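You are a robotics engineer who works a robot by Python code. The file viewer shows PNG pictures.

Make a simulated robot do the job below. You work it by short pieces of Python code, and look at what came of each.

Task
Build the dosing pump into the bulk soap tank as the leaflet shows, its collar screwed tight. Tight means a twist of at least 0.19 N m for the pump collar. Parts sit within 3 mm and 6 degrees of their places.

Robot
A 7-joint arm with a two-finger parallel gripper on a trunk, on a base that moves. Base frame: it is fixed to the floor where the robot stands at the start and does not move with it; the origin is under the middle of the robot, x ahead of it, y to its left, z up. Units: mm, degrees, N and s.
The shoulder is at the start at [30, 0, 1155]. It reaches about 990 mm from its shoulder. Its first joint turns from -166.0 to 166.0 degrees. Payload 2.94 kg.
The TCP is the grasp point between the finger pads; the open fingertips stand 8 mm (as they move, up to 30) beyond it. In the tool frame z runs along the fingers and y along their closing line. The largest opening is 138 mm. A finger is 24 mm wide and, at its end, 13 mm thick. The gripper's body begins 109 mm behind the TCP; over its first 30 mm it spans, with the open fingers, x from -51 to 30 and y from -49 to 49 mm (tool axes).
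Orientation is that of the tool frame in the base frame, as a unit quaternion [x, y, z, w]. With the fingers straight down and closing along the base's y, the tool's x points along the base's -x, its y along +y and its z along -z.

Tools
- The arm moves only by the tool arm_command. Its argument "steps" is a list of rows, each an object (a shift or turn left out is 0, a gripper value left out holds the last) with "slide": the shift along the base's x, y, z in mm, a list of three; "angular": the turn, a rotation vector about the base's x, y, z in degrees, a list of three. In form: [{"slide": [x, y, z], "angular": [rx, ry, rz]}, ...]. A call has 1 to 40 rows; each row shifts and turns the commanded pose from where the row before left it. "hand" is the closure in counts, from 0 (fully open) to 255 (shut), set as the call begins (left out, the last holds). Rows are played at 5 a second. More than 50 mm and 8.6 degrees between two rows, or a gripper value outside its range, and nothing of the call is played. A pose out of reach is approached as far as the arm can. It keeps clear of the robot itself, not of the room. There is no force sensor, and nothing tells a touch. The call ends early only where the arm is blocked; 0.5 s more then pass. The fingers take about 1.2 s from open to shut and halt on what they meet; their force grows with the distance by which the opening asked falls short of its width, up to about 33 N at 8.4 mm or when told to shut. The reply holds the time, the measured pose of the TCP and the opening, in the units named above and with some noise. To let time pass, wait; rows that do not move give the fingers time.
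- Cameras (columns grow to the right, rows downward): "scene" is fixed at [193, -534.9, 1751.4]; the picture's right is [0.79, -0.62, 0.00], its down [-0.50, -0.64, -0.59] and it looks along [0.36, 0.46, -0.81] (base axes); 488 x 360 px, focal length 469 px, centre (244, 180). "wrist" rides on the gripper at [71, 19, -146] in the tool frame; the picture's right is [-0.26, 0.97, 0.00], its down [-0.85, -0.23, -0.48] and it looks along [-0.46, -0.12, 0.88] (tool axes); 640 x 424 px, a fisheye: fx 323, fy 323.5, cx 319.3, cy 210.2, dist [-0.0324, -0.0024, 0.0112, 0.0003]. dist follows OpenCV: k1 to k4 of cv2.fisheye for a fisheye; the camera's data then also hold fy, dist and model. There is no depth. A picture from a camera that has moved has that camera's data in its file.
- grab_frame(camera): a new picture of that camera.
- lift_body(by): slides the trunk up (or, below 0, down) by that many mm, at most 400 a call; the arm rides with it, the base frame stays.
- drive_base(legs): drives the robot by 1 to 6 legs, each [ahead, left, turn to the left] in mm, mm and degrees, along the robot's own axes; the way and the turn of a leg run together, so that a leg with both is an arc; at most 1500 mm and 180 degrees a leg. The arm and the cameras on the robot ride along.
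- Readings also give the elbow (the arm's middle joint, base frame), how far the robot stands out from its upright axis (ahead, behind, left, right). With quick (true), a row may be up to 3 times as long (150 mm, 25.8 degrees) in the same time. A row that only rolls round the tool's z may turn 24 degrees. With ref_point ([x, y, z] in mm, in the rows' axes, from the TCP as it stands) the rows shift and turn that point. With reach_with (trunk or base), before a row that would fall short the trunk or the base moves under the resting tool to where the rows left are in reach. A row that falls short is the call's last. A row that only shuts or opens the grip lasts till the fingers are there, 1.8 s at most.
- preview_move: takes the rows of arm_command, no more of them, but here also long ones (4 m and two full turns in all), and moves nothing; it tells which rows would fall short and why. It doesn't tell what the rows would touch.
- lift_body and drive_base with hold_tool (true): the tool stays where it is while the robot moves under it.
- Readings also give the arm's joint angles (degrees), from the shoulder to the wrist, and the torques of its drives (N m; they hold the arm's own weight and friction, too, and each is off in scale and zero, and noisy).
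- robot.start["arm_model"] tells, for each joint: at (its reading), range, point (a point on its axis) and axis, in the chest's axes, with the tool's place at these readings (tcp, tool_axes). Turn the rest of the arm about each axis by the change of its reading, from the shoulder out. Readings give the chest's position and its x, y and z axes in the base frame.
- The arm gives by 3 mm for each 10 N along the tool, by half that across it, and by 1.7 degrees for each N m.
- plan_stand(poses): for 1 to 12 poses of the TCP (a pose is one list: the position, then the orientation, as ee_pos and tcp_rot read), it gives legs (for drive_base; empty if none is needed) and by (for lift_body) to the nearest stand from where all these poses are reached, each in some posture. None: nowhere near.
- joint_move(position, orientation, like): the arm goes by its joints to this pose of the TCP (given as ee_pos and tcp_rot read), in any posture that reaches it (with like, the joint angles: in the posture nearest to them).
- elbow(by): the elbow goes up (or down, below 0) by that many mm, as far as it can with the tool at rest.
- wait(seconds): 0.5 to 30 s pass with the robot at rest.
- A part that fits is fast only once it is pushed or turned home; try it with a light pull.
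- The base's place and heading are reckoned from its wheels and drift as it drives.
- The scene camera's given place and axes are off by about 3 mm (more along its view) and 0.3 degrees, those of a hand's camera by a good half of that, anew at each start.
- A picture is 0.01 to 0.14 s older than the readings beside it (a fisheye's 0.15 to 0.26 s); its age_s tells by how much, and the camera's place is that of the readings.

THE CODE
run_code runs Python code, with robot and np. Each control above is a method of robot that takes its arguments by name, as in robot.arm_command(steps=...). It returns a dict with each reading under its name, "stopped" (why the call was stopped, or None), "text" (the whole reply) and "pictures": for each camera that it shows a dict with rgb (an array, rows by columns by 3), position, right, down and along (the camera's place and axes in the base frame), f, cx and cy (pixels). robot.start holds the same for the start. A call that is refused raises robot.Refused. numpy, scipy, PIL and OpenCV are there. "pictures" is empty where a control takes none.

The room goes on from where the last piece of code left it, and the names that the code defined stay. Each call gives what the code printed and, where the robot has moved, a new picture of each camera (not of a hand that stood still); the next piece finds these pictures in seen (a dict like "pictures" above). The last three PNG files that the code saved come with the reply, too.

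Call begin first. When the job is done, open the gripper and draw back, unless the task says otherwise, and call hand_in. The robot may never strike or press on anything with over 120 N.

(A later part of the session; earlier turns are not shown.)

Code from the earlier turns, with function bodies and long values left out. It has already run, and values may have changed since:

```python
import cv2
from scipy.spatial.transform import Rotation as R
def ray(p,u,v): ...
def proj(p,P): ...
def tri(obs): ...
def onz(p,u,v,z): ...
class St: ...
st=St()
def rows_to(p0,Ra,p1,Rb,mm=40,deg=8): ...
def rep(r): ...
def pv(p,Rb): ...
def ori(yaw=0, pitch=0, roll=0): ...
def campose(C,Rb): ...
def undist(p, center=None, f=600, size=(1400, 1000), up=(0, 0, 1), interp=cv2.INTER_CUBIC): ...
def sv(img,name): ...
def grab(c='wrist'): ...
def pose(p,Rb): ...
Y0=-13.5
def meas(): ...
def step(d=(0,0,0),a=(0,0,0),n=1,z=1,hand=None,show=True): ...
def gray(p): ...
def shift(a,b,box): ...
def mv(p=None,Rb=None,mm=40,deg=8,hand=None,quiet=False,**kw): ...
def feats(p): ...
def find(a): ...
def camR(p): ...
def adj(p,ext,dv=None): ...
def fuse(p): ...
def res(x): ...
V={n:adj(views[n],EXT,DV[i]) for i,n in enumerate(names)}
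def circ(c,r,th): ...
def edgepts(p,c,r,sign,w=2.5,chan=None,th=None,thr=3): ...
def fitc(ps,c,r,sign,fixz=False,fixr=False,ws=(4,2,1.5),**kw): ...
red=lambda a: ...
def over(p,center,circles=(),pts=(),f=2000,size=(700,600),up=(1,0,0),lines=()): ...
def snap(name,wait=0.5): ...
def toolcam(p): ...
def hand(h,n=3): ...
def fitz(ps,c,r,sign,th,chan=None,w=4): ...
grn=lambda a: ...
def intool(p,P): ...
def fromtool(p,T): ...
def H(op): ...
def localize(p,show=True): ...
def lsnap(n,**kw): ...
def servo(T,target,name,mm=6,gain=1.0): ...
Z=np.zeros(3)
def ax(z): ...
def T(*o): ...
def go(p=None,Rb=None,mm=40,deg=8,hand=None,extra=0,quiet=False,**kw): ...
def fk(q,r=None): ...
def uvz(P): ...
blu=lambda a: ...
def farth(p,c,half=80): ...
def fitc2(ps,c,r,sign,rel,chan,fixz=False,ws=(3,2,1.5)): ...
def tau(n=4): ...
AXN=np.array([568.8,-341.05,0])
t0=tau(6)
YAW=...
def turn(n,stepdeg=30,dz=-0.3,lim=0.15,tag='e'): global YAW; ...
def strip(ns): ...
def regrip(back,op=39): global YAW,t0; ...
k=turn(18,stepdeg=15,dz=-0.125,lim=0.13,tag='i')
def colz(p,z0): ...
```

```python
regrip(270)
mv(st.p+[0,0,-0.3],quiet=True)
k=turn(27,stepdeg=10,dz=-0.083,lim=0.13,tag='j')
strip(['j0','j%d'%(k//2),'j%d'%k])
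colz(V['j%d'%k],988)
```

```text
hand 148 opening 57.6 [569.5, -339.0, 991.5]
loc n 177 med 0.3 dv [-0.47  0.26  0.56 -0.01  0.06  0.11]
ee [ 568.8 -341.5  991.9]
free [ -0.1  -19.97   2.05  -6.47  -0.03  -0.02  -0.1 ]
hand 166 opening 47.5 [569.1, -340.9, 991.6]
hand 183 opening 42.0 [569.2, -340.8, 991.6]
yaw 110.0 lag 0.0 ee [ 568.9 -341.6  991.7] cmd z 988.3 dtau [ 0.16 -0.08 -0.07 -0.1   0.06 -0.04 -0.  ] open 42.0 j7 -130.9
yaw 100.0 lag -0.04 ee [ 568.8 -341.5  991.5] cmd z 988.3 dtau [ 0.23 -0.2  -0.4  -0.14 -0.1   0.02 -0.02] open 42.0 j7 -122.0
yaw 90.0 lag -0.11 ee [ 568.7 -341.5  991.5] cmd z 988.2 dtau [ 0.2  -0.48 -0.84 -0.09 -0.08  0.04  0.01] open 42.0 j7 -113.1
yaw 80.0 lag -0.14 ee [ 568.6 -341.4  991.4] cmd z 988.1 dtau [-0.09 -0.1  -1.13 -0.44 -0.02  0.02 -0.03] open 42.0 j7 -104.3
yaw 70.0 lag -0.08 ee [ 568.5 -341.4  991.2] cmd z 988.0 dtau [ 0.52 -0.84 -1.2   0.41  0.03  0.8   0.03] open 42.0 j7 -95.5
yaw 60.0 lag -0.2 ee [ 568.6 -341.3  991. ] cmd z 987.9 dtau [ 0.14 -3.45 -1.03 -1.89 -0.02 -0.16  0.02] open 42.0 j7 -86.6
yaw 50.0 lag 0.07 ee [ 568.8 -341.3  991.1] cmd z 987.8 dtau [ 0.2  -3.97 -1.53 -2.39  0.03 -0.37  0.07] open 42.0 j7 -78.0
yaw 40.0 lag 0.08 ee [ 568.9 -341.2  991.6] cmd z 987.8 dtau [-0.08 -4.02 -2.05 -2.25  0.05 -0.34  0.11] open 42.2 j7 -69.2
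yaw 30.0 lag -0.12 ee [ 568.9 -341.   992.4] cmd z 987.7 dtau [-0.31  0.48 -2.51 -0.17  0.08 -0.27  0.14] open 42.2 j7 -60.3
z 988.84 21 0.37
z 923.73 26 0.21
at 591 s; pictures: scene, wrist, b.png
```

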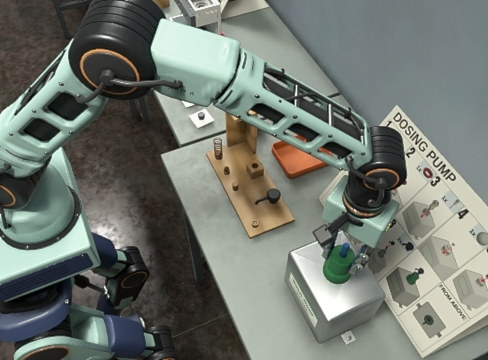

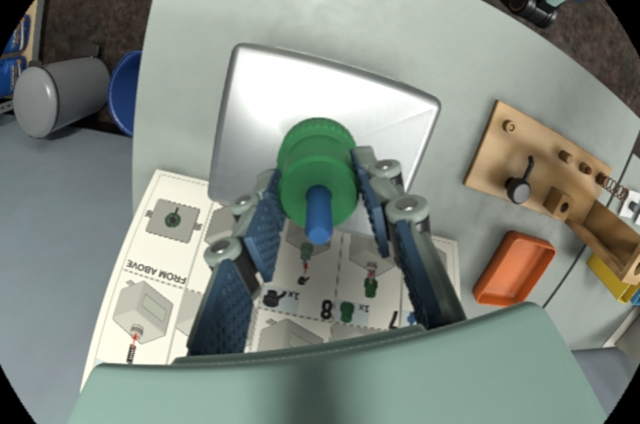

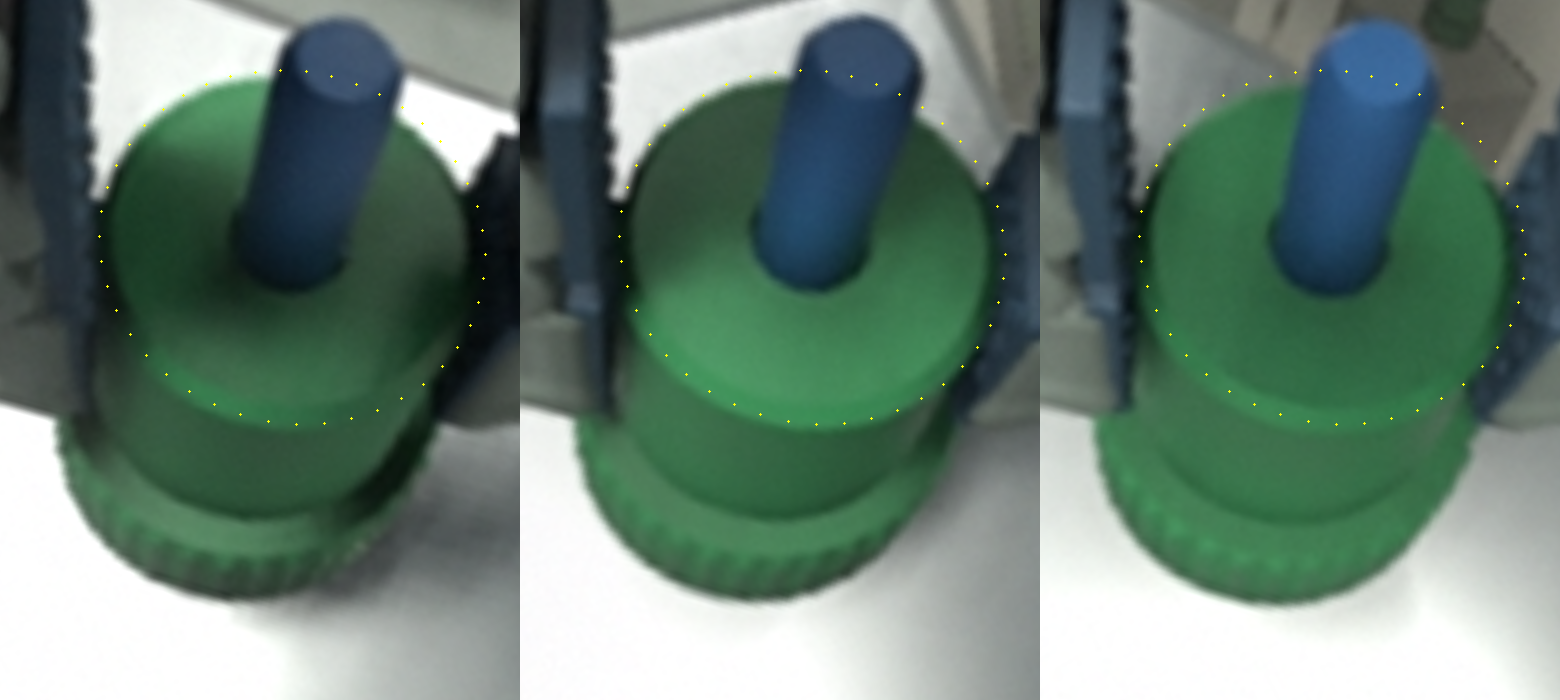

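```python
hand(H(34.5),4)
print((tau(10)-t0).round(3))
st.v=lsnap('k_')
log=[]
for k in range(14):
    YAW-=5
    mv(st.p+[0,0,-0.05],ori(YAW),deg=2.5,quiet=True)
    d=tau(10)-t0; st.v=V['k%d'%k]=localize(snap('k%d'%k,wait=0),show=False)
    ya=(R.from_quat(st.v['q'])*ori(YAW).inv()).as_rotvec(degrees=True)[2]
    print('yaw',round(YAW-Y0,1),'lag',ya.round(2),'ee',st.v['ee'].round(1),'dtau',d.round(3),'open',st.r['opening']); log.append(d[6])
    if d[6]>0.28: break
def ribs(n):
    t=toolcam(V[n]); zc=intool(V[n],AXN+[0,0,988.5-56])[2]
    th,zz=np.meshgrid(np.radians(np.linspace(-45,75,900)),np.linspace(zc-16,zc+14,120))
    P=np.stack([26.7*np.cos(th),26.7*np.sin(th),zz],-1); uv=proj(t,P).astype(np.float32)
    g=cv2.remap(gray(V[n]),uv[...,0],uv[...,1],cv2.INTER_CUBIC); g=g-cv2.GaussianBlur(g,(0,0),25)*1.0
    return np.clip(128+g*10,0,255).astype(np.uint8)
sv(np.vstack([ribs(n) for n in ['j2','j5','j7','j8','k_']+['k%d'%i for i in range(k+1)]]),'b.png')
```

```text
hand 191 opening 42.2 [568.9, -341.0, 991.9]
[ 0.023  1.212 -2.141  0.679  0.01   0.063  0.009]
loc n 135 med 0.33 dv [-0.61 -0.16  0.45  0.01  0.06 -0.08]
yaw 25.0 lag 0.05 ee [ 568.6 -341.3  992.2] dtau [ 0.063  1.185 -2.484  0.702  0.06   0.086  0.12 ] open 42.2
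yaw 20.0 lag 0.03 ee [ 568.7 -341.3  992.3] dtau [ 0.11   1.228 -2.449  0.658  0.059  0.092  0.144] open 42.2
yaw 15.0 lag -0.08 ee [ 568.6 -341.1  992.2] dtau [ 0.125  1.345 -2.74   0.866  0.079  0.13   0.147] open 42.2
yaw 10.0 lag 0.02 ee [ 568.8 -341.4  992.2] dtau [ 0.237  1.745 -2.948  1.391  0.042  0.794  0.184] open 42.2
yaw 5.0 lag 0.3 ee [ 568.1 -341.1  992.1] dtau [ 0.263  1.787 -2.967  1.332  0.069  0.73   0.198] open 42.7
yaw 0.0 lag 0.09 ee [ 568.5 -341.3  991.9] dtau [-0.084 -0.292 -2.994 -0.17   0.189  0.077  0.163] open 42.7
yaw -5.0 lag -0.12 ee [ 568.4 -341.2  991.8] dtau [ 0.29  -0.41  -3.164 -0.38   0.113 -0.076  0.184] open 42.7
yaw -10.0 lag 0.1 ee [ 568.2 -341.2  991.7] dtau [ 0.192 -0.495 -3.054 -0.336  0.181 -0.176  0.106] open 42.7
yaw -15.0 lag 0.15 ee [ 568.4 -341.2  991.6] dtau [ 0.202 -0.256 -3.372 -0.167  0.1    0.051  0.222] open 42.0
yaw -20.0 lag 0.14 ee [ 568.7 -341.4  991.6] dtau [ 0.191 -0.05  -3.713  0.443  0.144  0.319  0.202] open 42.4
yaw -25.0 lag 0.04 ee [ 568.7 -341.3  991.6] dtau [ 0.116 -0.287 -3.526 -0.328  0.165 -0.089  0.208] open 42.9
yaw -30.0 lag 0.04 ee [ 568.6 -341.5  991.4] dtau [ 0.175 -0.164 -3.953  0.05   0.063  0.059  0.193] open 42.9
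yaw -35.0 lag 0.23 ee [ 568.9 -341.9  991.5] dtau [-1.198 -0.134 -2.456  0.253  0.671  0.393  0.195] open 42.9
yaw -40.0 lag 0.26 ee [ 568.1 -341.1  991.4] dtau [ 0.552 -0.165 -4.483 -0.018 -0.098 -0.027  0.143] open 42.6
at 649 s; pictures: scene, wrist
```

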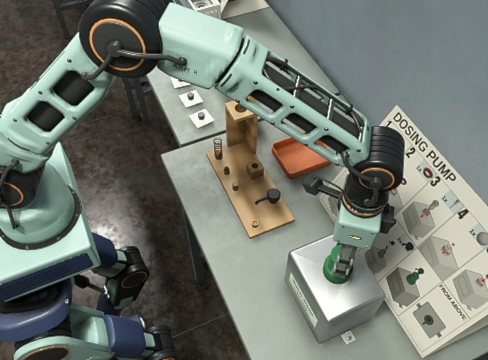

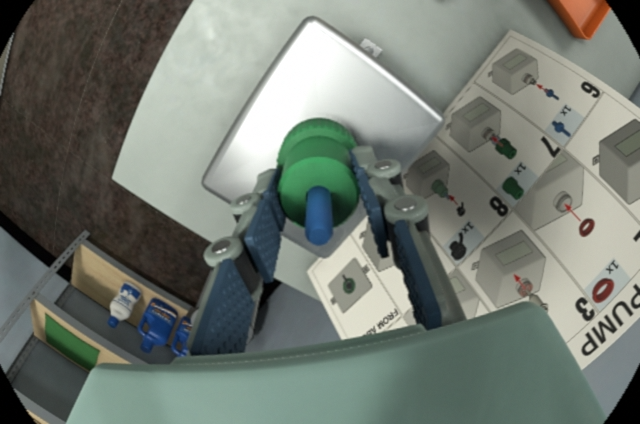

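```python
ns=['j2','j5','j7','j8','k_']+['k%d'%i for i in range(14)]
im=np.vstack([ribs(n)[20:90] for n in ns]); print(im.shape)
sv(np.dstack([im]*3),'r.png')
strip(['k0','k6','k13'])
```

```text
(1330, 900)
at 649 s; pictures: r.png, b.png
```

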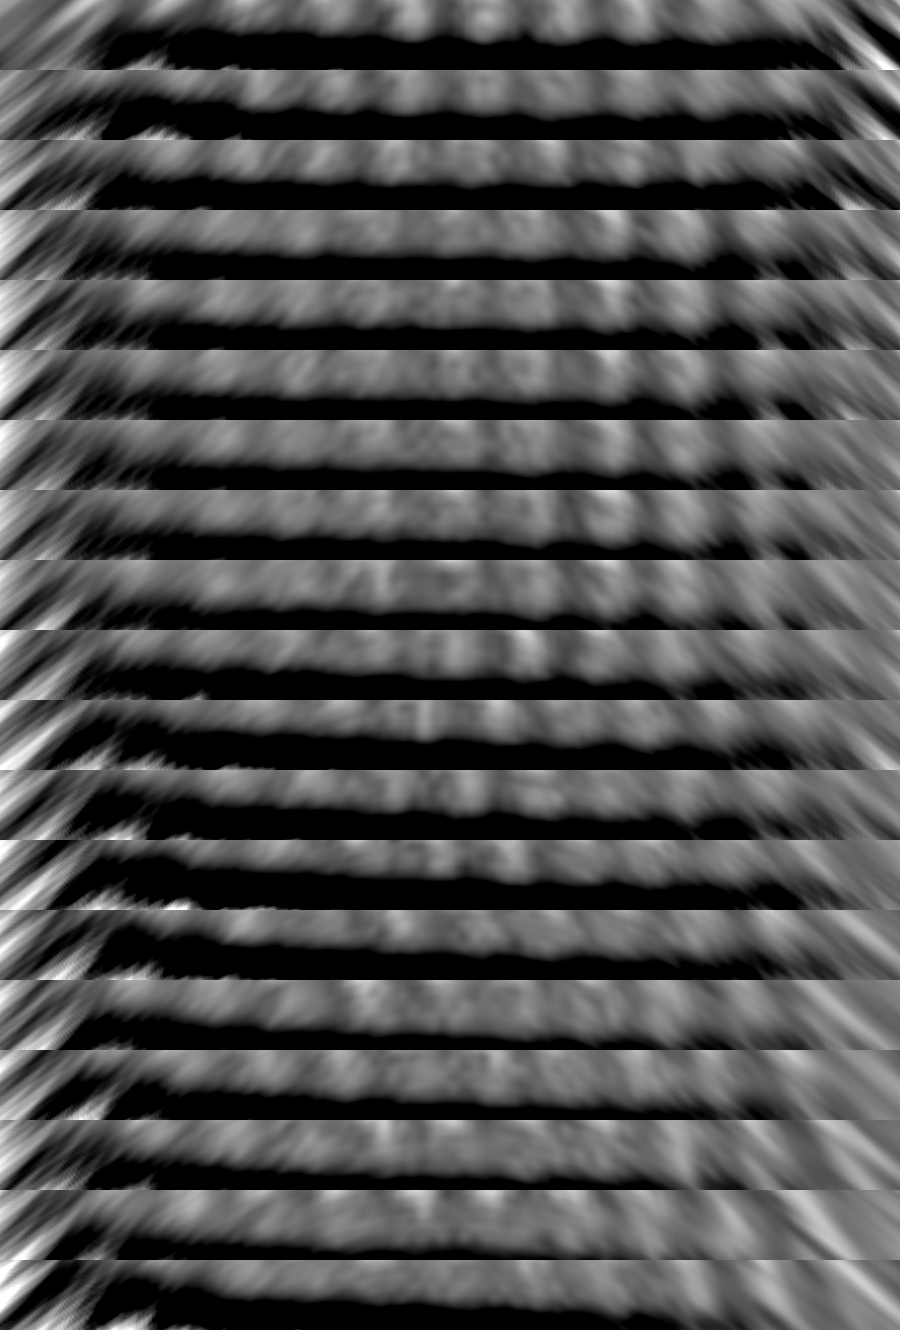

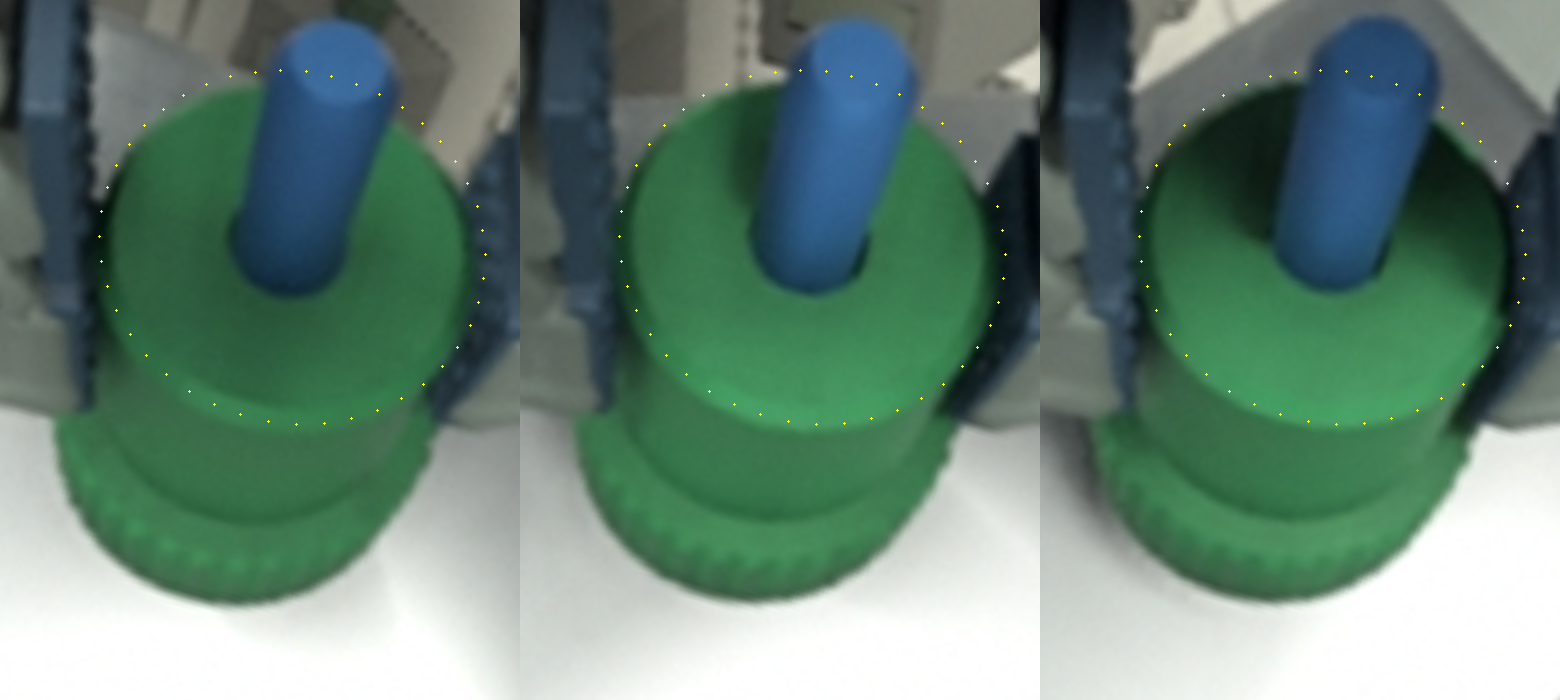

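```python
for n in ('q18','t16','p7'):
    p=V[n]; c=AXN+[0,0,917]
    fitz([p],c,21.8,+1,farth(p,c)+np.arange(140,221,4),None,w=6)
sv(np.hstack([over(V[n],AXN+[0,0,925],[(AXN+[0,0,z],21.8) for z in (920,916,912)],f=2200,size=(700,700),up=(0,0,1)) for n in ('q18','p7')]),'b.png')
```

```text
z 915.74 21 0.23
z 915.41 21 0.19
z 915.29 21 0.19
at 649 s; pictures: b.png
```

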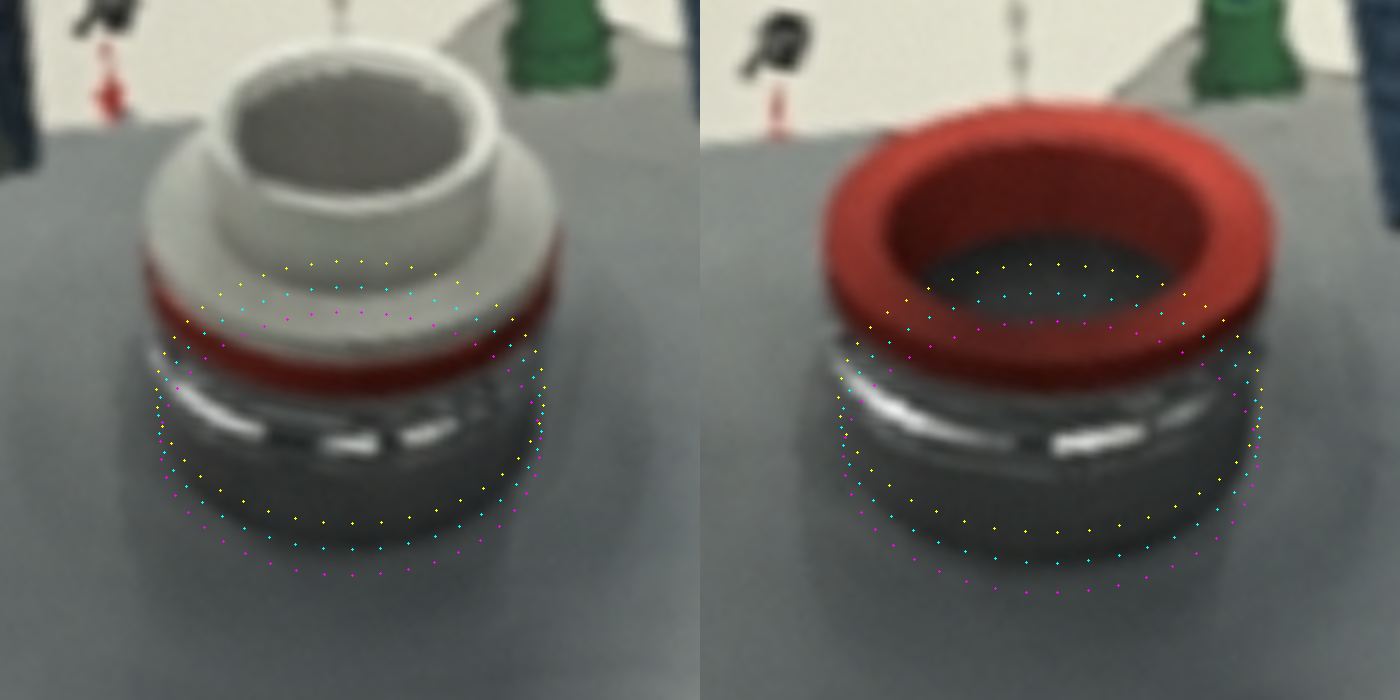

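```python
hand(H(76),4)
st.p,_=meas(); 
for i in range(2):
    YAW+=50; mv(None,ori(YAW),quiet=True)
st.v=lsnap('m_')
servo(Z,AXN+[0,0,970],'m_',mm=7,gain=0.7)
servo(Z,AXN+[0,0,953.5],'m_',mm=4,gain=0.6)
t0=tau(16); print('free',t0.round(3))
hand(H(60),3); hand(255,4)
st.v=lsnap('m_'); print(st.v['ee'].round(1),(tau(8)-t0).round(3))
def tighten(n,sd,lim,tag):
    global YAW
    for k in range(n):
        YAW-=sd
        mv(st.p+[0,0,-0.008*sd],ori(YAW),deg=1.5,quiet=True); first=st.r['joint torques'][6]-t0[6]
        d=tau(10)-t0; st.v=V[tag+str(k)]=localize(snap(tag+str(k),wait=0),show=False)
        print('yaw',round(YAW-Y0,1),'ee',st.v['ee'].round(1),'dtau',d.round(3),'first',round(first,2),'open',st.r['opening'])
        if d[6]>lim: break
    return k
k=tighten(8,3,0.28,'m')
def ribs(n):
    t=toolcam(V[n]); zc=intool(V[n],AXN+[0,0,934])[2]
    th,zz=np.meshgrid(np.radians(np.linspace(-45,75,900)),np.linspace(zc-14,zc+14,100))
    P=np.stack([26.7*np.cos(th),26.7*np.sin(th),zz],-1); uv=proj(t,P).astype(np.float32)
    g=cv2.remap(gray(V[n]),uv[...,0],uv[...,1],cv2.INTER_CUBIC); g=g-cv2.GaussianBlur(g,(151,1),40)
    return np.dstack([np.clip(128+g*14,0,255).astype(np.uint8)]*3)
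sv(np.vstack([ribs(n) for n in ['m_']+['m%d'%i for i in range(k+1)]]),'r.png')
```

```text
hand 115 opening 75.4 [567.8, -340.9, 991.9]
loc n 175 med 0.28 dv [-0.36 -0.33  0.63 -0.04 -0.12 -0.05]
loc n 145 med 0.27 dv [-0.23 -0.78  0.05 -0.02 -0.05 -0.14]
now [ 568.4 -341.4  969.9] target [ 568.8 -341.   970. ] open 75.4 tau [-0.1, -20.94, 0.61, -6.25, 0.02, 0.05, -0.04]
loc n 131 med 0.31 dv [-0.54 -0.52  0.23 -0.01 -0.08 -0.12]
now [ 568.6 -341.   954.5] target [ 568.8 -341.   953.5] open 75.4 tau [0.1, -20.99, 0.45, -6.37, -0.01, 0.03, -0.12]
free [-1.2000e-01 -2.0509e+01  5.3800e-01 -6.4080e+00 -5.4000e-02  1.5000e-02
 -8.6000e-02]
hand 144 opening 60.2 [570.2, -340.1, 954.4]
hand 255 opening 53.4 [570.5, -340.3, 954.5]
loc n 139 med 0.26 dv [-0.53 -0.46  0.43 -0.01 -0.09 -0.13]
[ 568.8 -341.2  954.8] [-0.031 -0.263 -0.121  0.204 -0.002  0.014  0.006]
yaw 57.0 ee [ 569.  -340.9  954.5] dtau [ 0.408  1.357 -0.607  1.021  0.123 -0.014  0.224] first 0.57 open 54.1
yaw 54.0 ee [ 569.1 -340.8  954.2] dtau [ 0.382  2.558 -0.798  1.466  0.132  0.147  0.237] first 0.5 open 53.5
yaw 51.0 ee [ 569.2 -341.   953.9] dtau [ 0.137  2.648 -0.741  1.626  0.18   0.176  0.241] first 0.44 open 53.5
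yaw 48.0 ee [ 568.9 -341.1  953.7] dtau [-0.078  1.64  -0.367  1.072  0.239  0.234  0.228] first 0.4 open 53.5
yaw 45.0 ee [ 569.5 -340.6  953.3] dtau [ 0.306  1.411 -0.782  1.635  0.157  0.173  0.212] first 0.45 open 53.5
yaw 42.0 ee [ 570.  -340.2  953.3] dtau [ 1.203  2.023 -1.788  1.854 -0.138  0.793  0.261] first 0.45 open 53.0
yaw 39.0 ee [ 569.6 -340.8  953.1] dtau [ 1.419  2.035 -2.367  1.821 -0.273  0.776  0.293] first 0.68 open 53.1
at 696 s; pictures: scene, wrist, r.png
```

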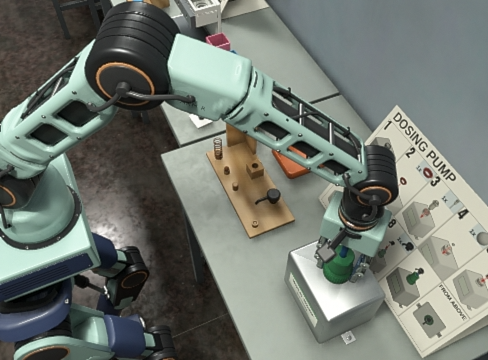

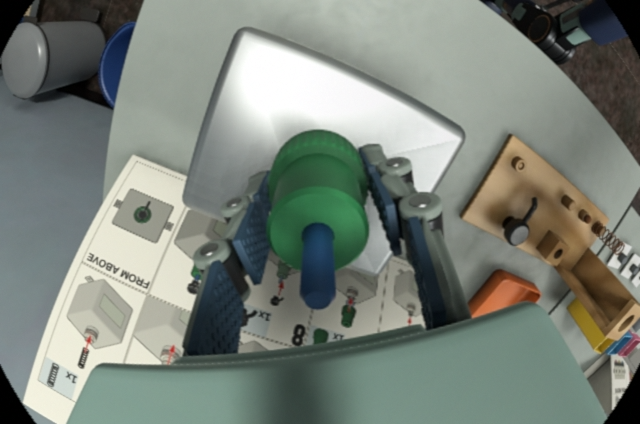

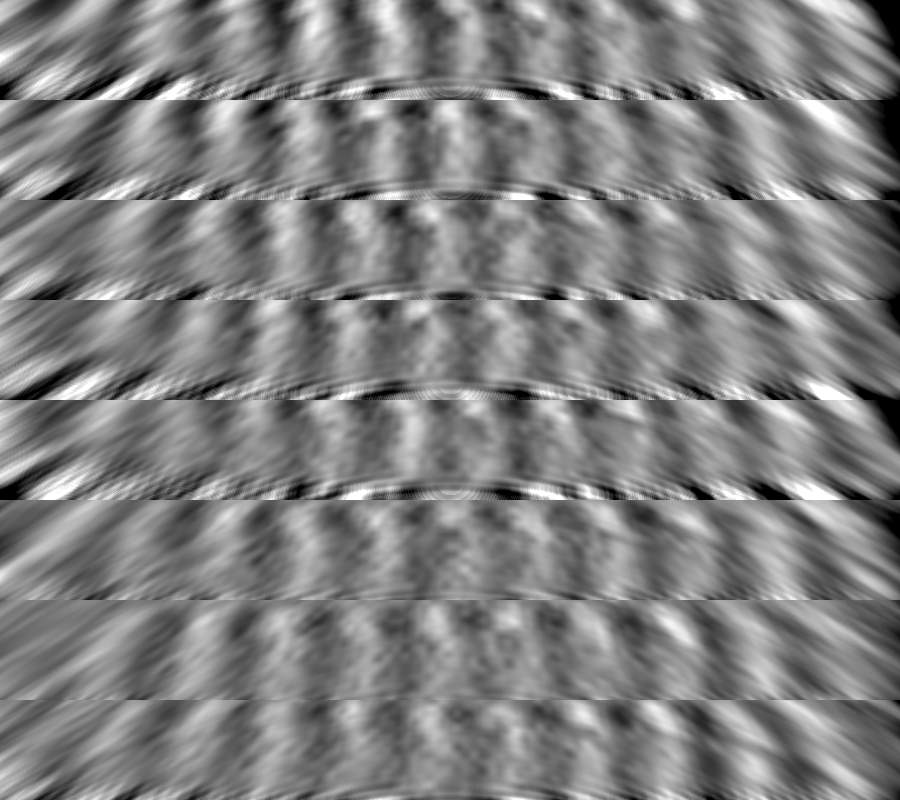

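```python
ta=tau(12); print('held',(ta-t0).round(3))
hand(H(76),4)
tb=tau(12); print('released',(tb-t0).round(3),'twist held',round(ta[6]-tb[6],3))
st.p,_=meas()
mv(st.p+[0,0,115],mm=12)
YAW=Y0; mv(AXN+[0,0,1075],ori(Y0)); a=lsnap('z0')
mv([505,-326,1050],ori(Y0,35),mm=15); b=lsnap('z1'); print(st.r['joint angles'])
colz(a,988);colz(b,988)
for n in ('z0','z1'): V[n+'u']=undist(V[n],AXN+[0,0,975],f=1500,size=(700,800),up=(0,0,1))
sv(np.hstack([over(V[n],AXN+[0,0,975],[(AXN+[0,0,988.5],21.3),(AXN+[0,0,920.5],26.7),(AXN+[0,0,1026],4.5)],f=1500,size=(700,800),up=(0,0,1)) for n in ('z0','z1')]),'b.png')
```

```text
held [ 1.498  1.936 -2.25   1.74  -0.337  0.732  0.181]
hand 115 opening 76.0 [568.5, -340.7, 953.6]
released [ 0.133 -0.089 -0.643  0.048  0.043 -0.011 -0.019] twist held 0.201
t 707.2 pos [568.9, -339.5, 1068.6] err [0.4 1.2 0. ] rot err [ 0.05 -0.22 -0.07] open 76.0 stop None
t 708.9 pos [568.5, -341.4, 1075.2] err [-0.3 -0.3  0.2] rot err [ 0.24  0.09 -0.17] open 76.0 stop None
loc n 125 med 0.41 dv [-0.39  0.6  -0.4   0.07  0.04 -0.03]
t 710.8 pos [504.9, -325.1, 1049.9] err [-0.1  0.9 -0.1] rot err [ 0.1  -0.06 -0.19] open 76.0 stop None
loc n 85 med 0.42 dv [ 0.02 -0.33  0.36 -0.08 -0.04 -0.07]
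[60.1, 14.1, 11.9, 121.4, 50.1, 30.3, -89.7]
z 988.18 22 0.1
z 927.04 26 0.19
z 988.31 22 0.42
z 921.22 26 0.19
at 711 s; pictures: scene, wrist, b.png
```

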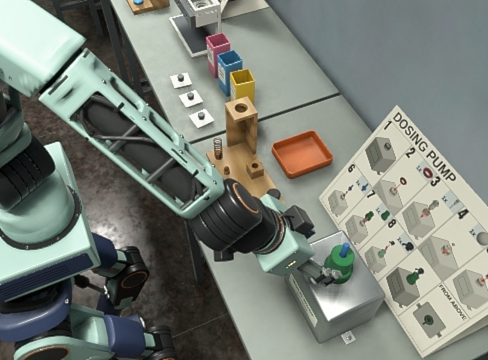

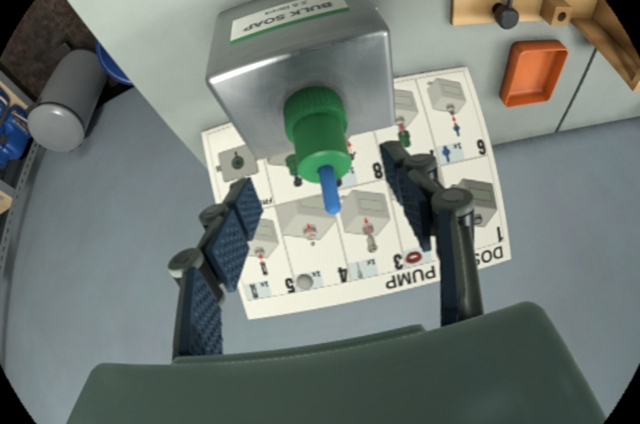

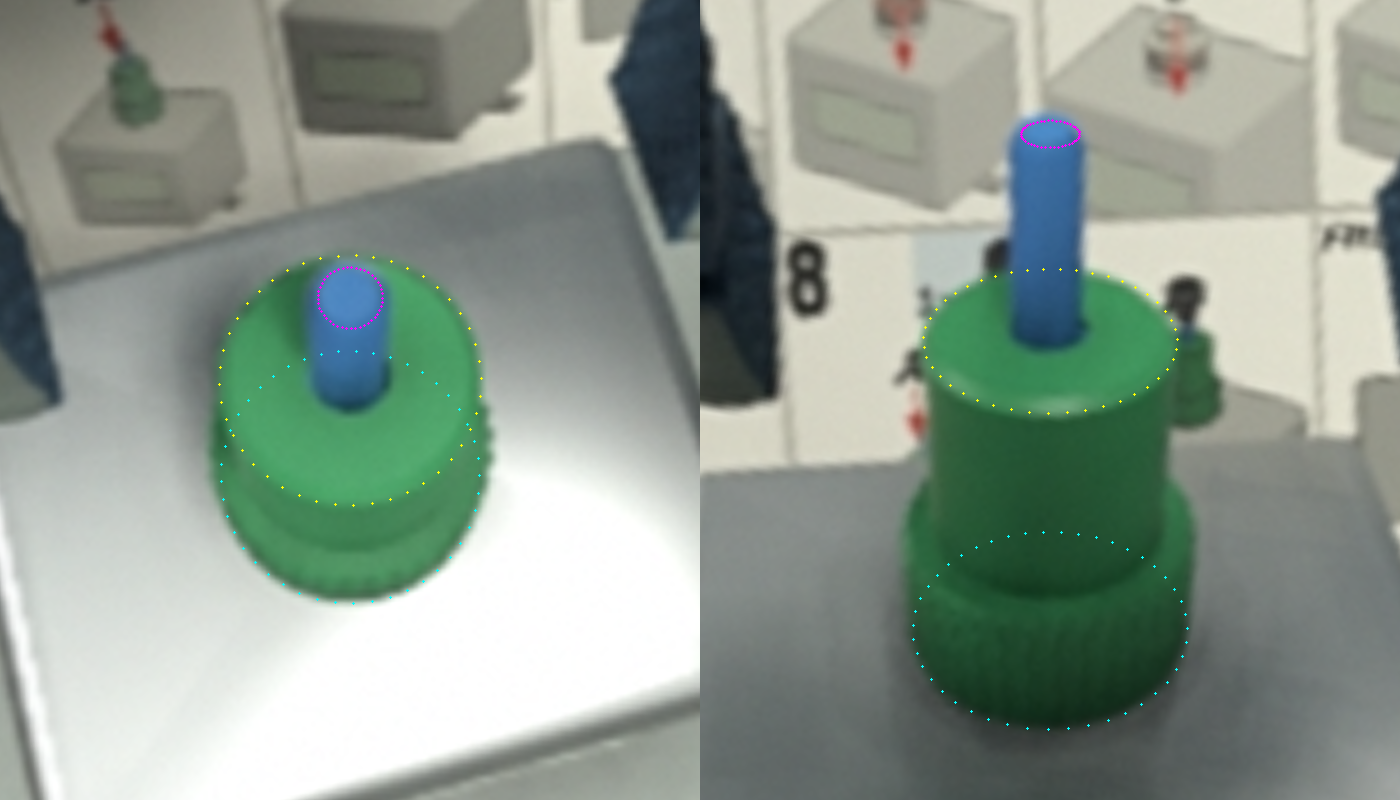

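```python
print('stem top',T(('z0',349,296),('z1',347,127)))
def topview(p,c,half,ppm=4,yaw=Y0):
    n=int(2*half*ppm); a,b=np.meshgrid((np.arange(n)-n/2)/ppm,(np.arange(n)-n/2)/ppm)
    U=np.array([np.cos(np.radians(yaw)),np.sin(np.radians(yaw)),0]);Vv=np.array([-U[1],U[0],0])
    P=np.asarray(c,float)-b[...,None]*U-a[...,None]*Vv; uv=proj(p,P).astype(np.float32)
    return cv2.remap(p['rgb'],uv[...,0],uv[...,1],cv2.INTER_CUBIC)
ims=[topview(V[n],AXN+[0,0,912],100,3.5) for n in ('n7','n6')]
for im in ims:
    for y in (350-int(62*3.5),350+int(62*3.5)): cv2.line(im,(0,y),(700,y),(255,0,0),1)
    for x_ in (350-int(80*3.5),350+int(80*3.5)): cv2.line(im,(x_,0),(x_,700),(255,0,0),1)
sv(np.hstack(ims),'t.png')
HD=np.array([637.4,-79.9,819.3])
mv([540,-270,1090],ori(Y0,10),mm=20)
mv([HD[0],HD[1],980],ori(Y0),hand=H(60))
mv([HD[0],HD[1],885],mm=15); a=lsnap('w0')
mv([HD[0]-10,HD[1]-35,875],ori(Y0+60,25),mm=15); b=lsnap('w1'); print(st.r['joint angles'])
for n in ('w0','w1'): V[n+'u']=undist(V[n],HD+[-15,4,-12],f=2000,size=(700,700),up=(0,0,1))
sv(np.hstack([over(V[n],HD+[-15,4,-12],[(HD,17),(HD-[0,0,29.5],9)],f=2000,size=(700,700),up=(0,0,1)) for n in ('w0','w1')]),'b.png')
```

```text
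stem top (array([ 568.7, -340.7, 1027.3]), [0.1, 0.1])
t 712.7 pos [540.1, -271.6, 1092.0] err [ 0.1 -1.6  2. ] rot err [ 0.18  0.15 -0.21] open 76.0 stop None
t 714.6 pos [637.6, -79.2, 981.3] err [0.2 0.7 1.3] rot err [-0.23  0.03 -0.51] open 59.9 stop None
t 716.3 pos [638.7, -80.6, 885.2] err [ 1.3 -0.7  0.2] rot err [-0.1   0.13 -0.51] open 59.9 stop None
loc n 22 med 0.74 dv [-0.24  0.09 -0.45 -0.05  0.01  0.07]
t 719.1 pos [630.2, -113.9, 875.5] err [2.8 1.  0.5] rot err [0.09 0.26 0.01] open 59.9 stop None
loc n 68 med 0.45 dv [-0.92  0.04  0.21  0.03 -0.   -0.01]
[54.7, 49.1, 43.0, 111.7, -14.5, 26.3, -70.8]
at 720 s; pictures: scene, wrist, t.png, b.png
```

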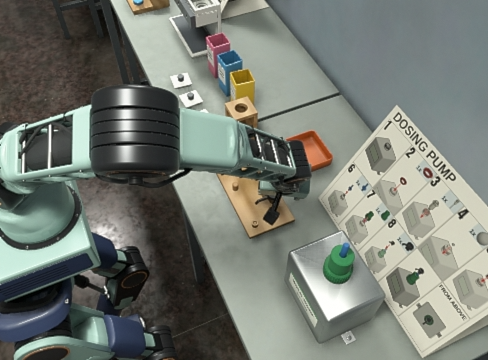

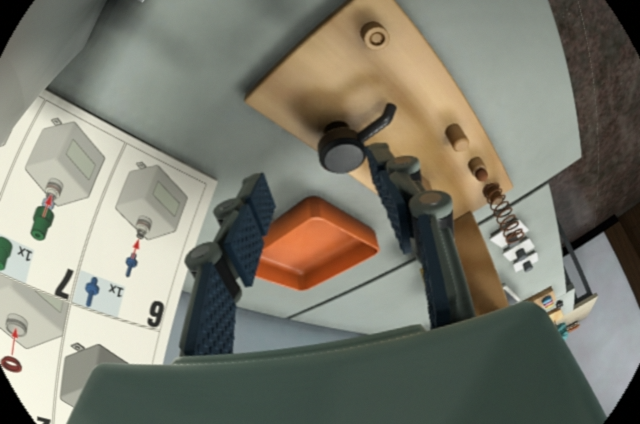

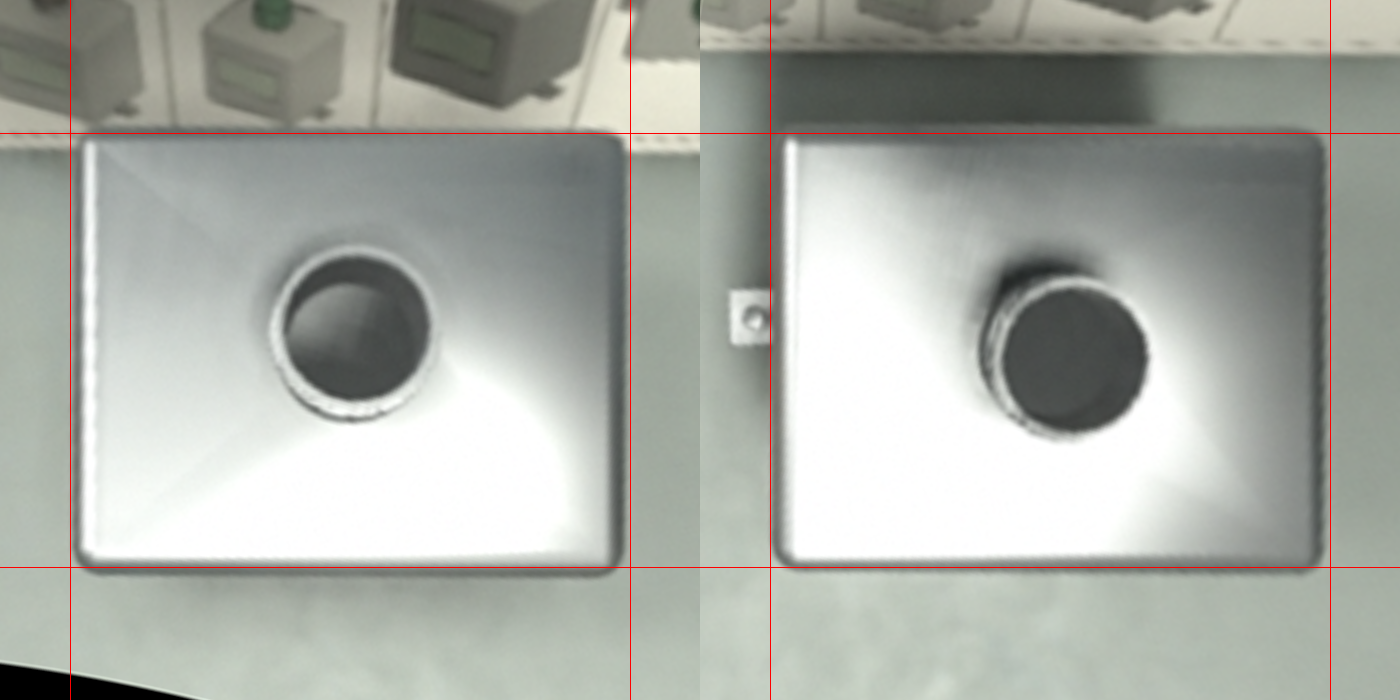

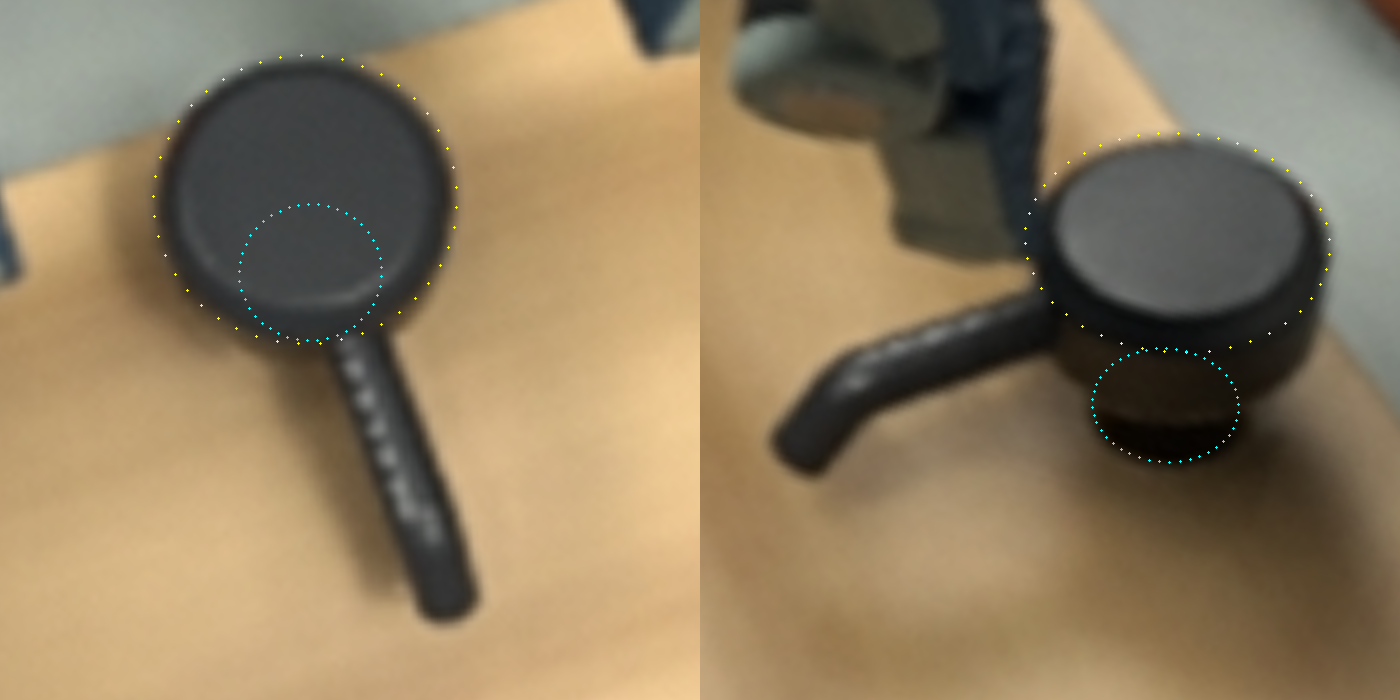

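```python
print('top',T(('w0',307,191),('w1',480,228)),'nozzle tip',T(('w0',447,603),('w1',100,455)))
ps=[V[n] for n in ('w0','w1','s0','s2','s5','s7','u1','u4')]
c1,r1=fitc2(ps,HD-[0,0,2],16.5,+1,np.arange(-80,81,5),None)
c2,r2=fitc2(ps,HD-[0,0,15],16.5,+1,np.r_[np.arange(100,150,5),np.arange(215,261,5)],None)
mv([630,-100,900],ori(Y0+40,10),mm=15)
mv([c1[0]-1,c1[1],875],ori(Y0+0.4),mm=15); st.v=lsnap('w2'); print(st.r['joint angles'])
servo(Z,[c1[0],c1[1],850],'w3',mm=6,gain=0.8)
p=st.v
c3,_=fitc2([p],c1,r1,+1,np.arange(-80,81,5),None,fixz=True)
sv(over(p,HD+[-15,4,-12],[(c1,r1),(c2,r2)],f=1600,size=(900,700),up=(0,0,1)),'b.png')
```

```text
top (array([637.4, -80.2, 820.9]), [0.1, 0.1]) nozzle tip (array([592.2, -68.9, 805.2]), [0.2, 0.2])
c [637.86 -79.98 818.5 ] d 33.35 n 263 mad 0.2
c [637.9  -80.07 807.2 ] d 32.84 n 157 mad 0.21
t 721.0 pos [631.6, -100.1, 901.0] err [ 1.6 -0.1  1. ] rot err [ 0.46  0.21 -0.34] open 59.9 stop None
t 722.8 pos [636.7, -79.5, 875.4] err [-0.2  0.5  0.4] rot err [ 0.23 -0.03 -0.23] open 59.9 stop None
loc n 20 med 0.61 dv [ 0.33 -0.25 -0.37 -0.04 -0.06  0.05]
[8.4, 39.2, 6.5, 106.0, -6.7, 35.1, 2.0]
loc n 9 med 0.95 dv [-0.2  -0.15  0.07  0.02 -0.03 -0.11]
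now [640.1 -80.6 849.6] target [637.9 -80.  850. ] open 59.9 tau [0.33, -19.22, 0.4, -4.55, -0.09, 0.02, -0.08]
c [638.65 -79.8  818.5 ] d 33.61 n 33 mad 0.1
at 725 s; pictures: scene, wrist, b.png
```

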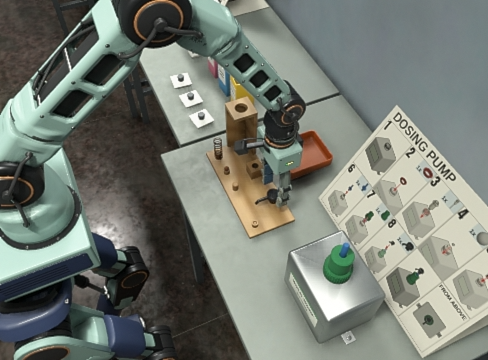

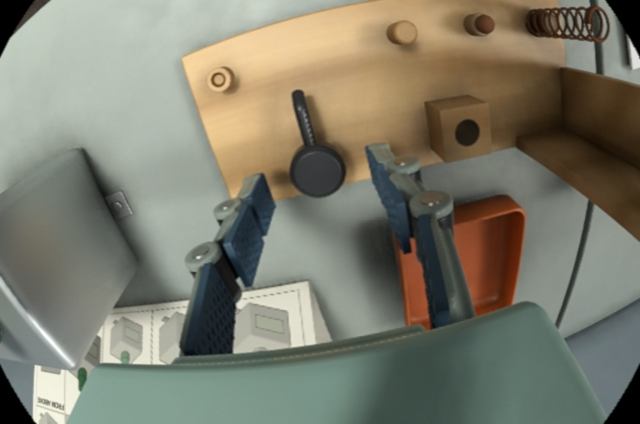

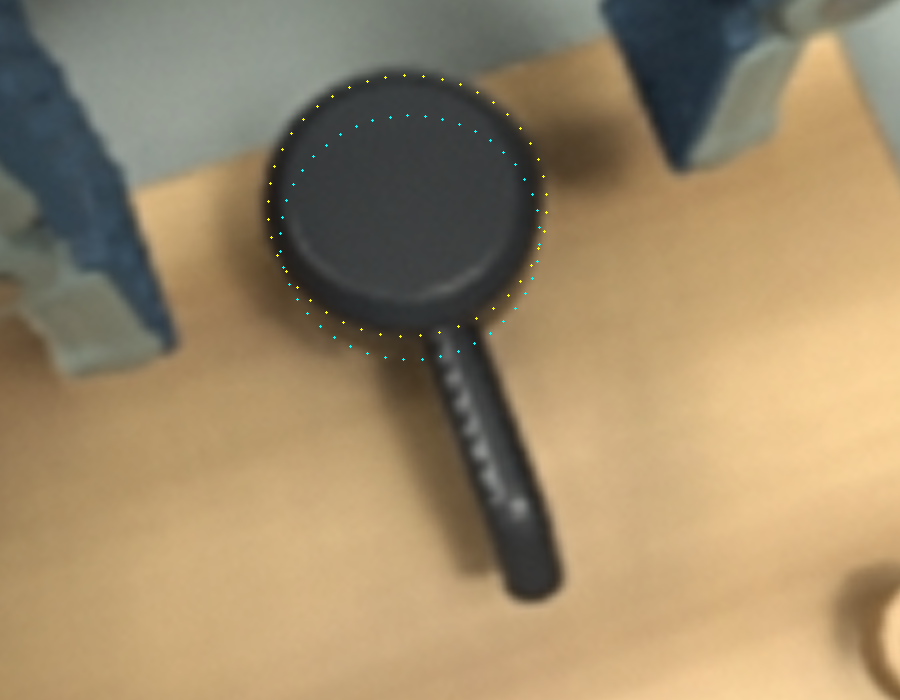

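```python
mv(st.p+[-1.4,0.7,-17.3],mm=5)
hand(H(39),3); hand(255,4)
p=lsnap('w4'); print(p['ee'],st.r['joint torques'])
c3,_=fitc2([p],c1,r1,+1,np.arange(-50,51,4),None,fixz=True); print(intool(p,c3))
mv(st.p+[0,0,30],mm=4); mv(st.p+[0,0,50],mm=12)
q=lsnap('w5'); print(q['open'])
s=grab('scene')
HC=intool(p,[c3[0],c3[1],818.5])
sv(np.hstack([over(V[n],fromtool(V[n],HC)+[-15,4,-12],[(fromtool(V[n],HC),r1),(fromtool(V[n],HC)+[0,0,2.4],14)],f=1600,size=(520,700),up=(0,0,1)) for n in ('w4','w5')]+[over(s,fromtool(q,HC)+[-15,4,-12],f=5000,size=(520,700),up=(0,0,1))]),'b.png')
```

```text
t 726.4 pos [637.8, -78.2, 832.1] err [ 1.5  0.8 -0.7] rot err [ 0.23 -0.03 -0.11] open 59.9 stop None
hand 183 opening 39.0 [637.8, -78.2, 832.3]
hand 255 opening 34.1 [637.8, -78.2, 832.3]
few matches 7
[637.78323672 -78.55954485 832.42299303] [-0.23, -19.01, 0.2, -4.36, 0.0, 0.0, -0.09]
c [637.84 -77.6  818.5 ] d 34.96 n 26 mad 0.09
[ 0.17876955  0.88548591 13.926881  ]
t 731.5 pos [637.6, -79.4, 862.4] err [ 1.3 -0.4 -0.4] rot err [ 0.21 -0.14 -0.11] open 34.1 stop None
t 732.9 pos [637.8, -77.6, 912.9] err [1.5 1.4 0.1] rot err [ 0.21 -0.14 -0.11] open 34.1 stop None
loc n 35 med 0.41 dv [-0.5   0.25 -0.23 -0.    0.03 -0.04]
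34.1
at 733 s; pictures: scene, wrist, b.png
```

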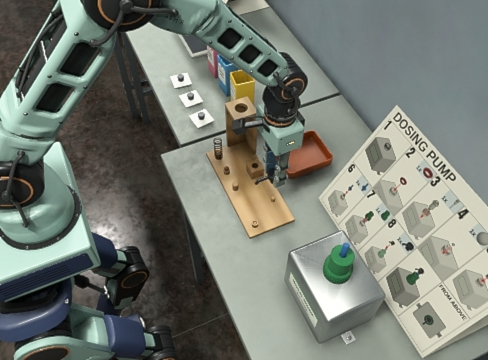

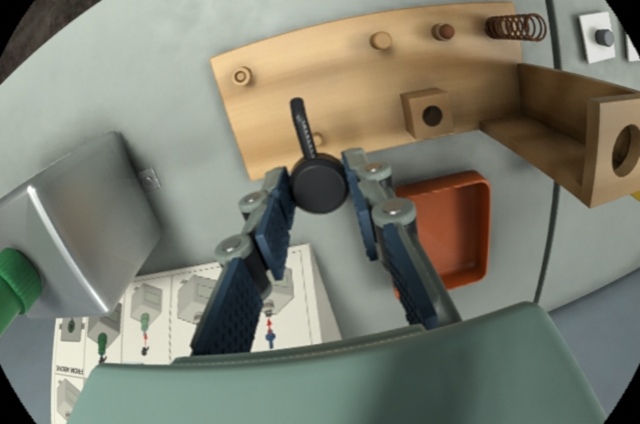

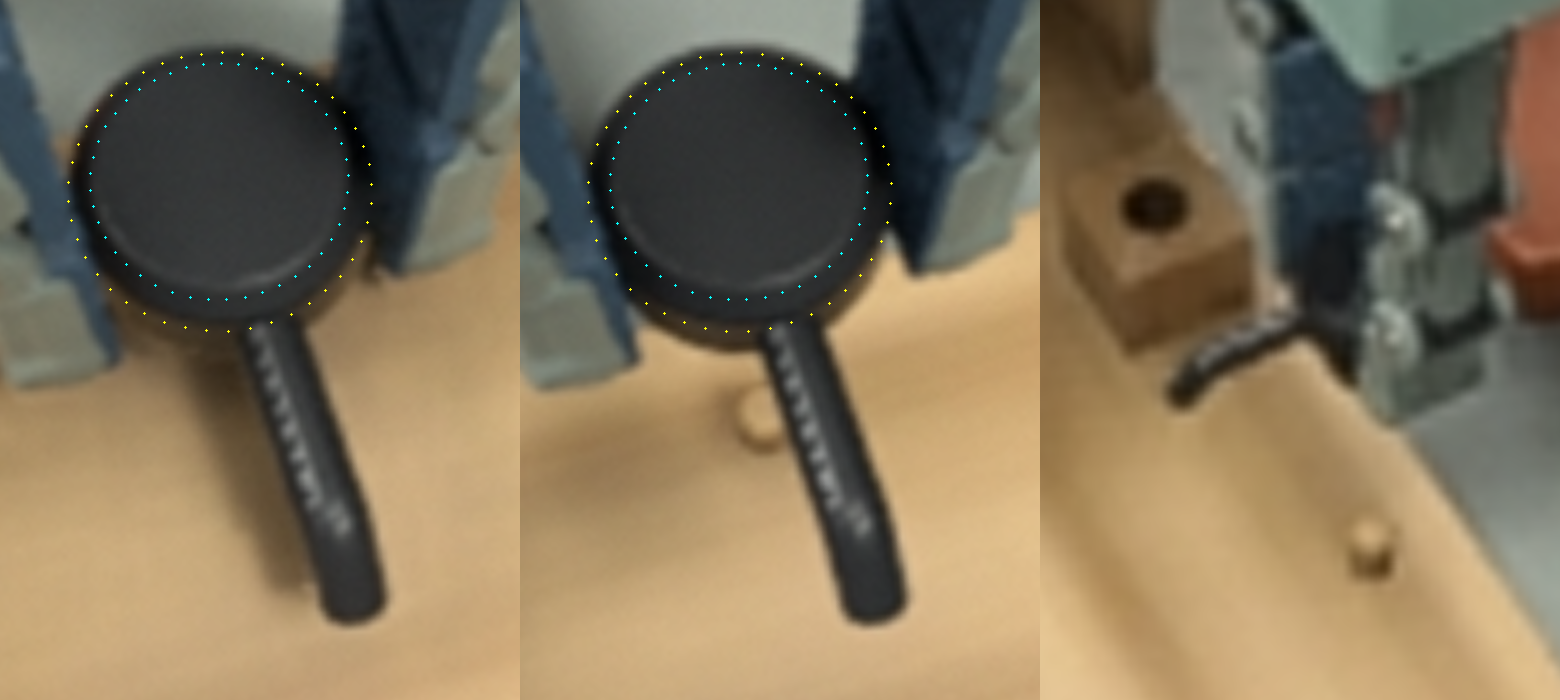

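```python
q=V['w5']; u=undist(q,fromtool(q,HC)+[-15,4,-12],f=1600,size=(520,700),up=(0,0,1))
tipw=onz(u,353,603,q['ee'][2]-(832.4-805.2)); cw=onz(u,220,174,q['ee'][2]-(832.4-820.9))
print('tip',intool(q,tipw),'centre',intool(q,cw),'heading',np.degrees(np.arctan2(*(tipw-cw)[1::-1])))
HB=np.array([-0.4,0.4,42.4]); STEM=np.array([568.7,-340.8,0])
mv([630,-90,1100],mm=25)
mv(STEM+[-1,0,1105],ori(Y0+0.4),mm=25); st.v=lsnap('w6')
servo(HB,STEM+[0,0,1042],'w7',mm=5,gain=0.8)
servo(HB,STEM+[0,0,1031],'w8',mm=3,gain=0.7)
sv(np.hstack([over(V[n],STEM+[0,0,1030],[(fromtool(V[n],HB)+[0,0,30.9],14),(fromtool(V[n],HB),9),(STEM+[0,0,988.5],21.3),(STEM+[0,0,1027.3],4.5)],f=1600,size=(520,700),up=(0,0,1)) for n in ('w6','w7','w8')]),'b.png')
```

```text
tip [46.13203778  0.8093638  27.17027188] centre [-0.26790991  0.58298135 11.47620914] heading 166.41300853409348
t 735.6 pos [631.2, -90.8, 1100.6] err [ 1.2 -0.8  0.6] rot err [ 0.23 -0.03 -0.11] open 34.1 stop None
t 738.3 pos [569.7, -339.5, 1106.9] err [2.  1.3 1.9] rot err [-0.09  0.24  0.  ] open 34.1 stop None
loc n 103 med 0.42 dv [-0.48 -0.03 -0.   -0.03  0.06 -0.05]
loc n 116 med 0.37 dv [-0.23 -0.73  0.38 -0.01  0.03 -0.1 ]
now [ 568.9 -342.1 1040.2] target [ 568.7 -340.8 1042. ] open 34.1 tau [-0.15, -19.88, -0.5, -7.47, -0.07, 0.06, -0.13]
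loc n 108 med 0.45 dv [ 0.35 -0.02  0.31 -0.02  0.02 -0.12]
now [ 568.4 -340.6 1030.8] target [ 568.7 -340.8 1031. ] open 34.1 tau [-0.03, -19.68, -0.15, -7.2, 0.01, 0.05, -0.1]
at 742 s; pictures: scene, wrist, b.png
```

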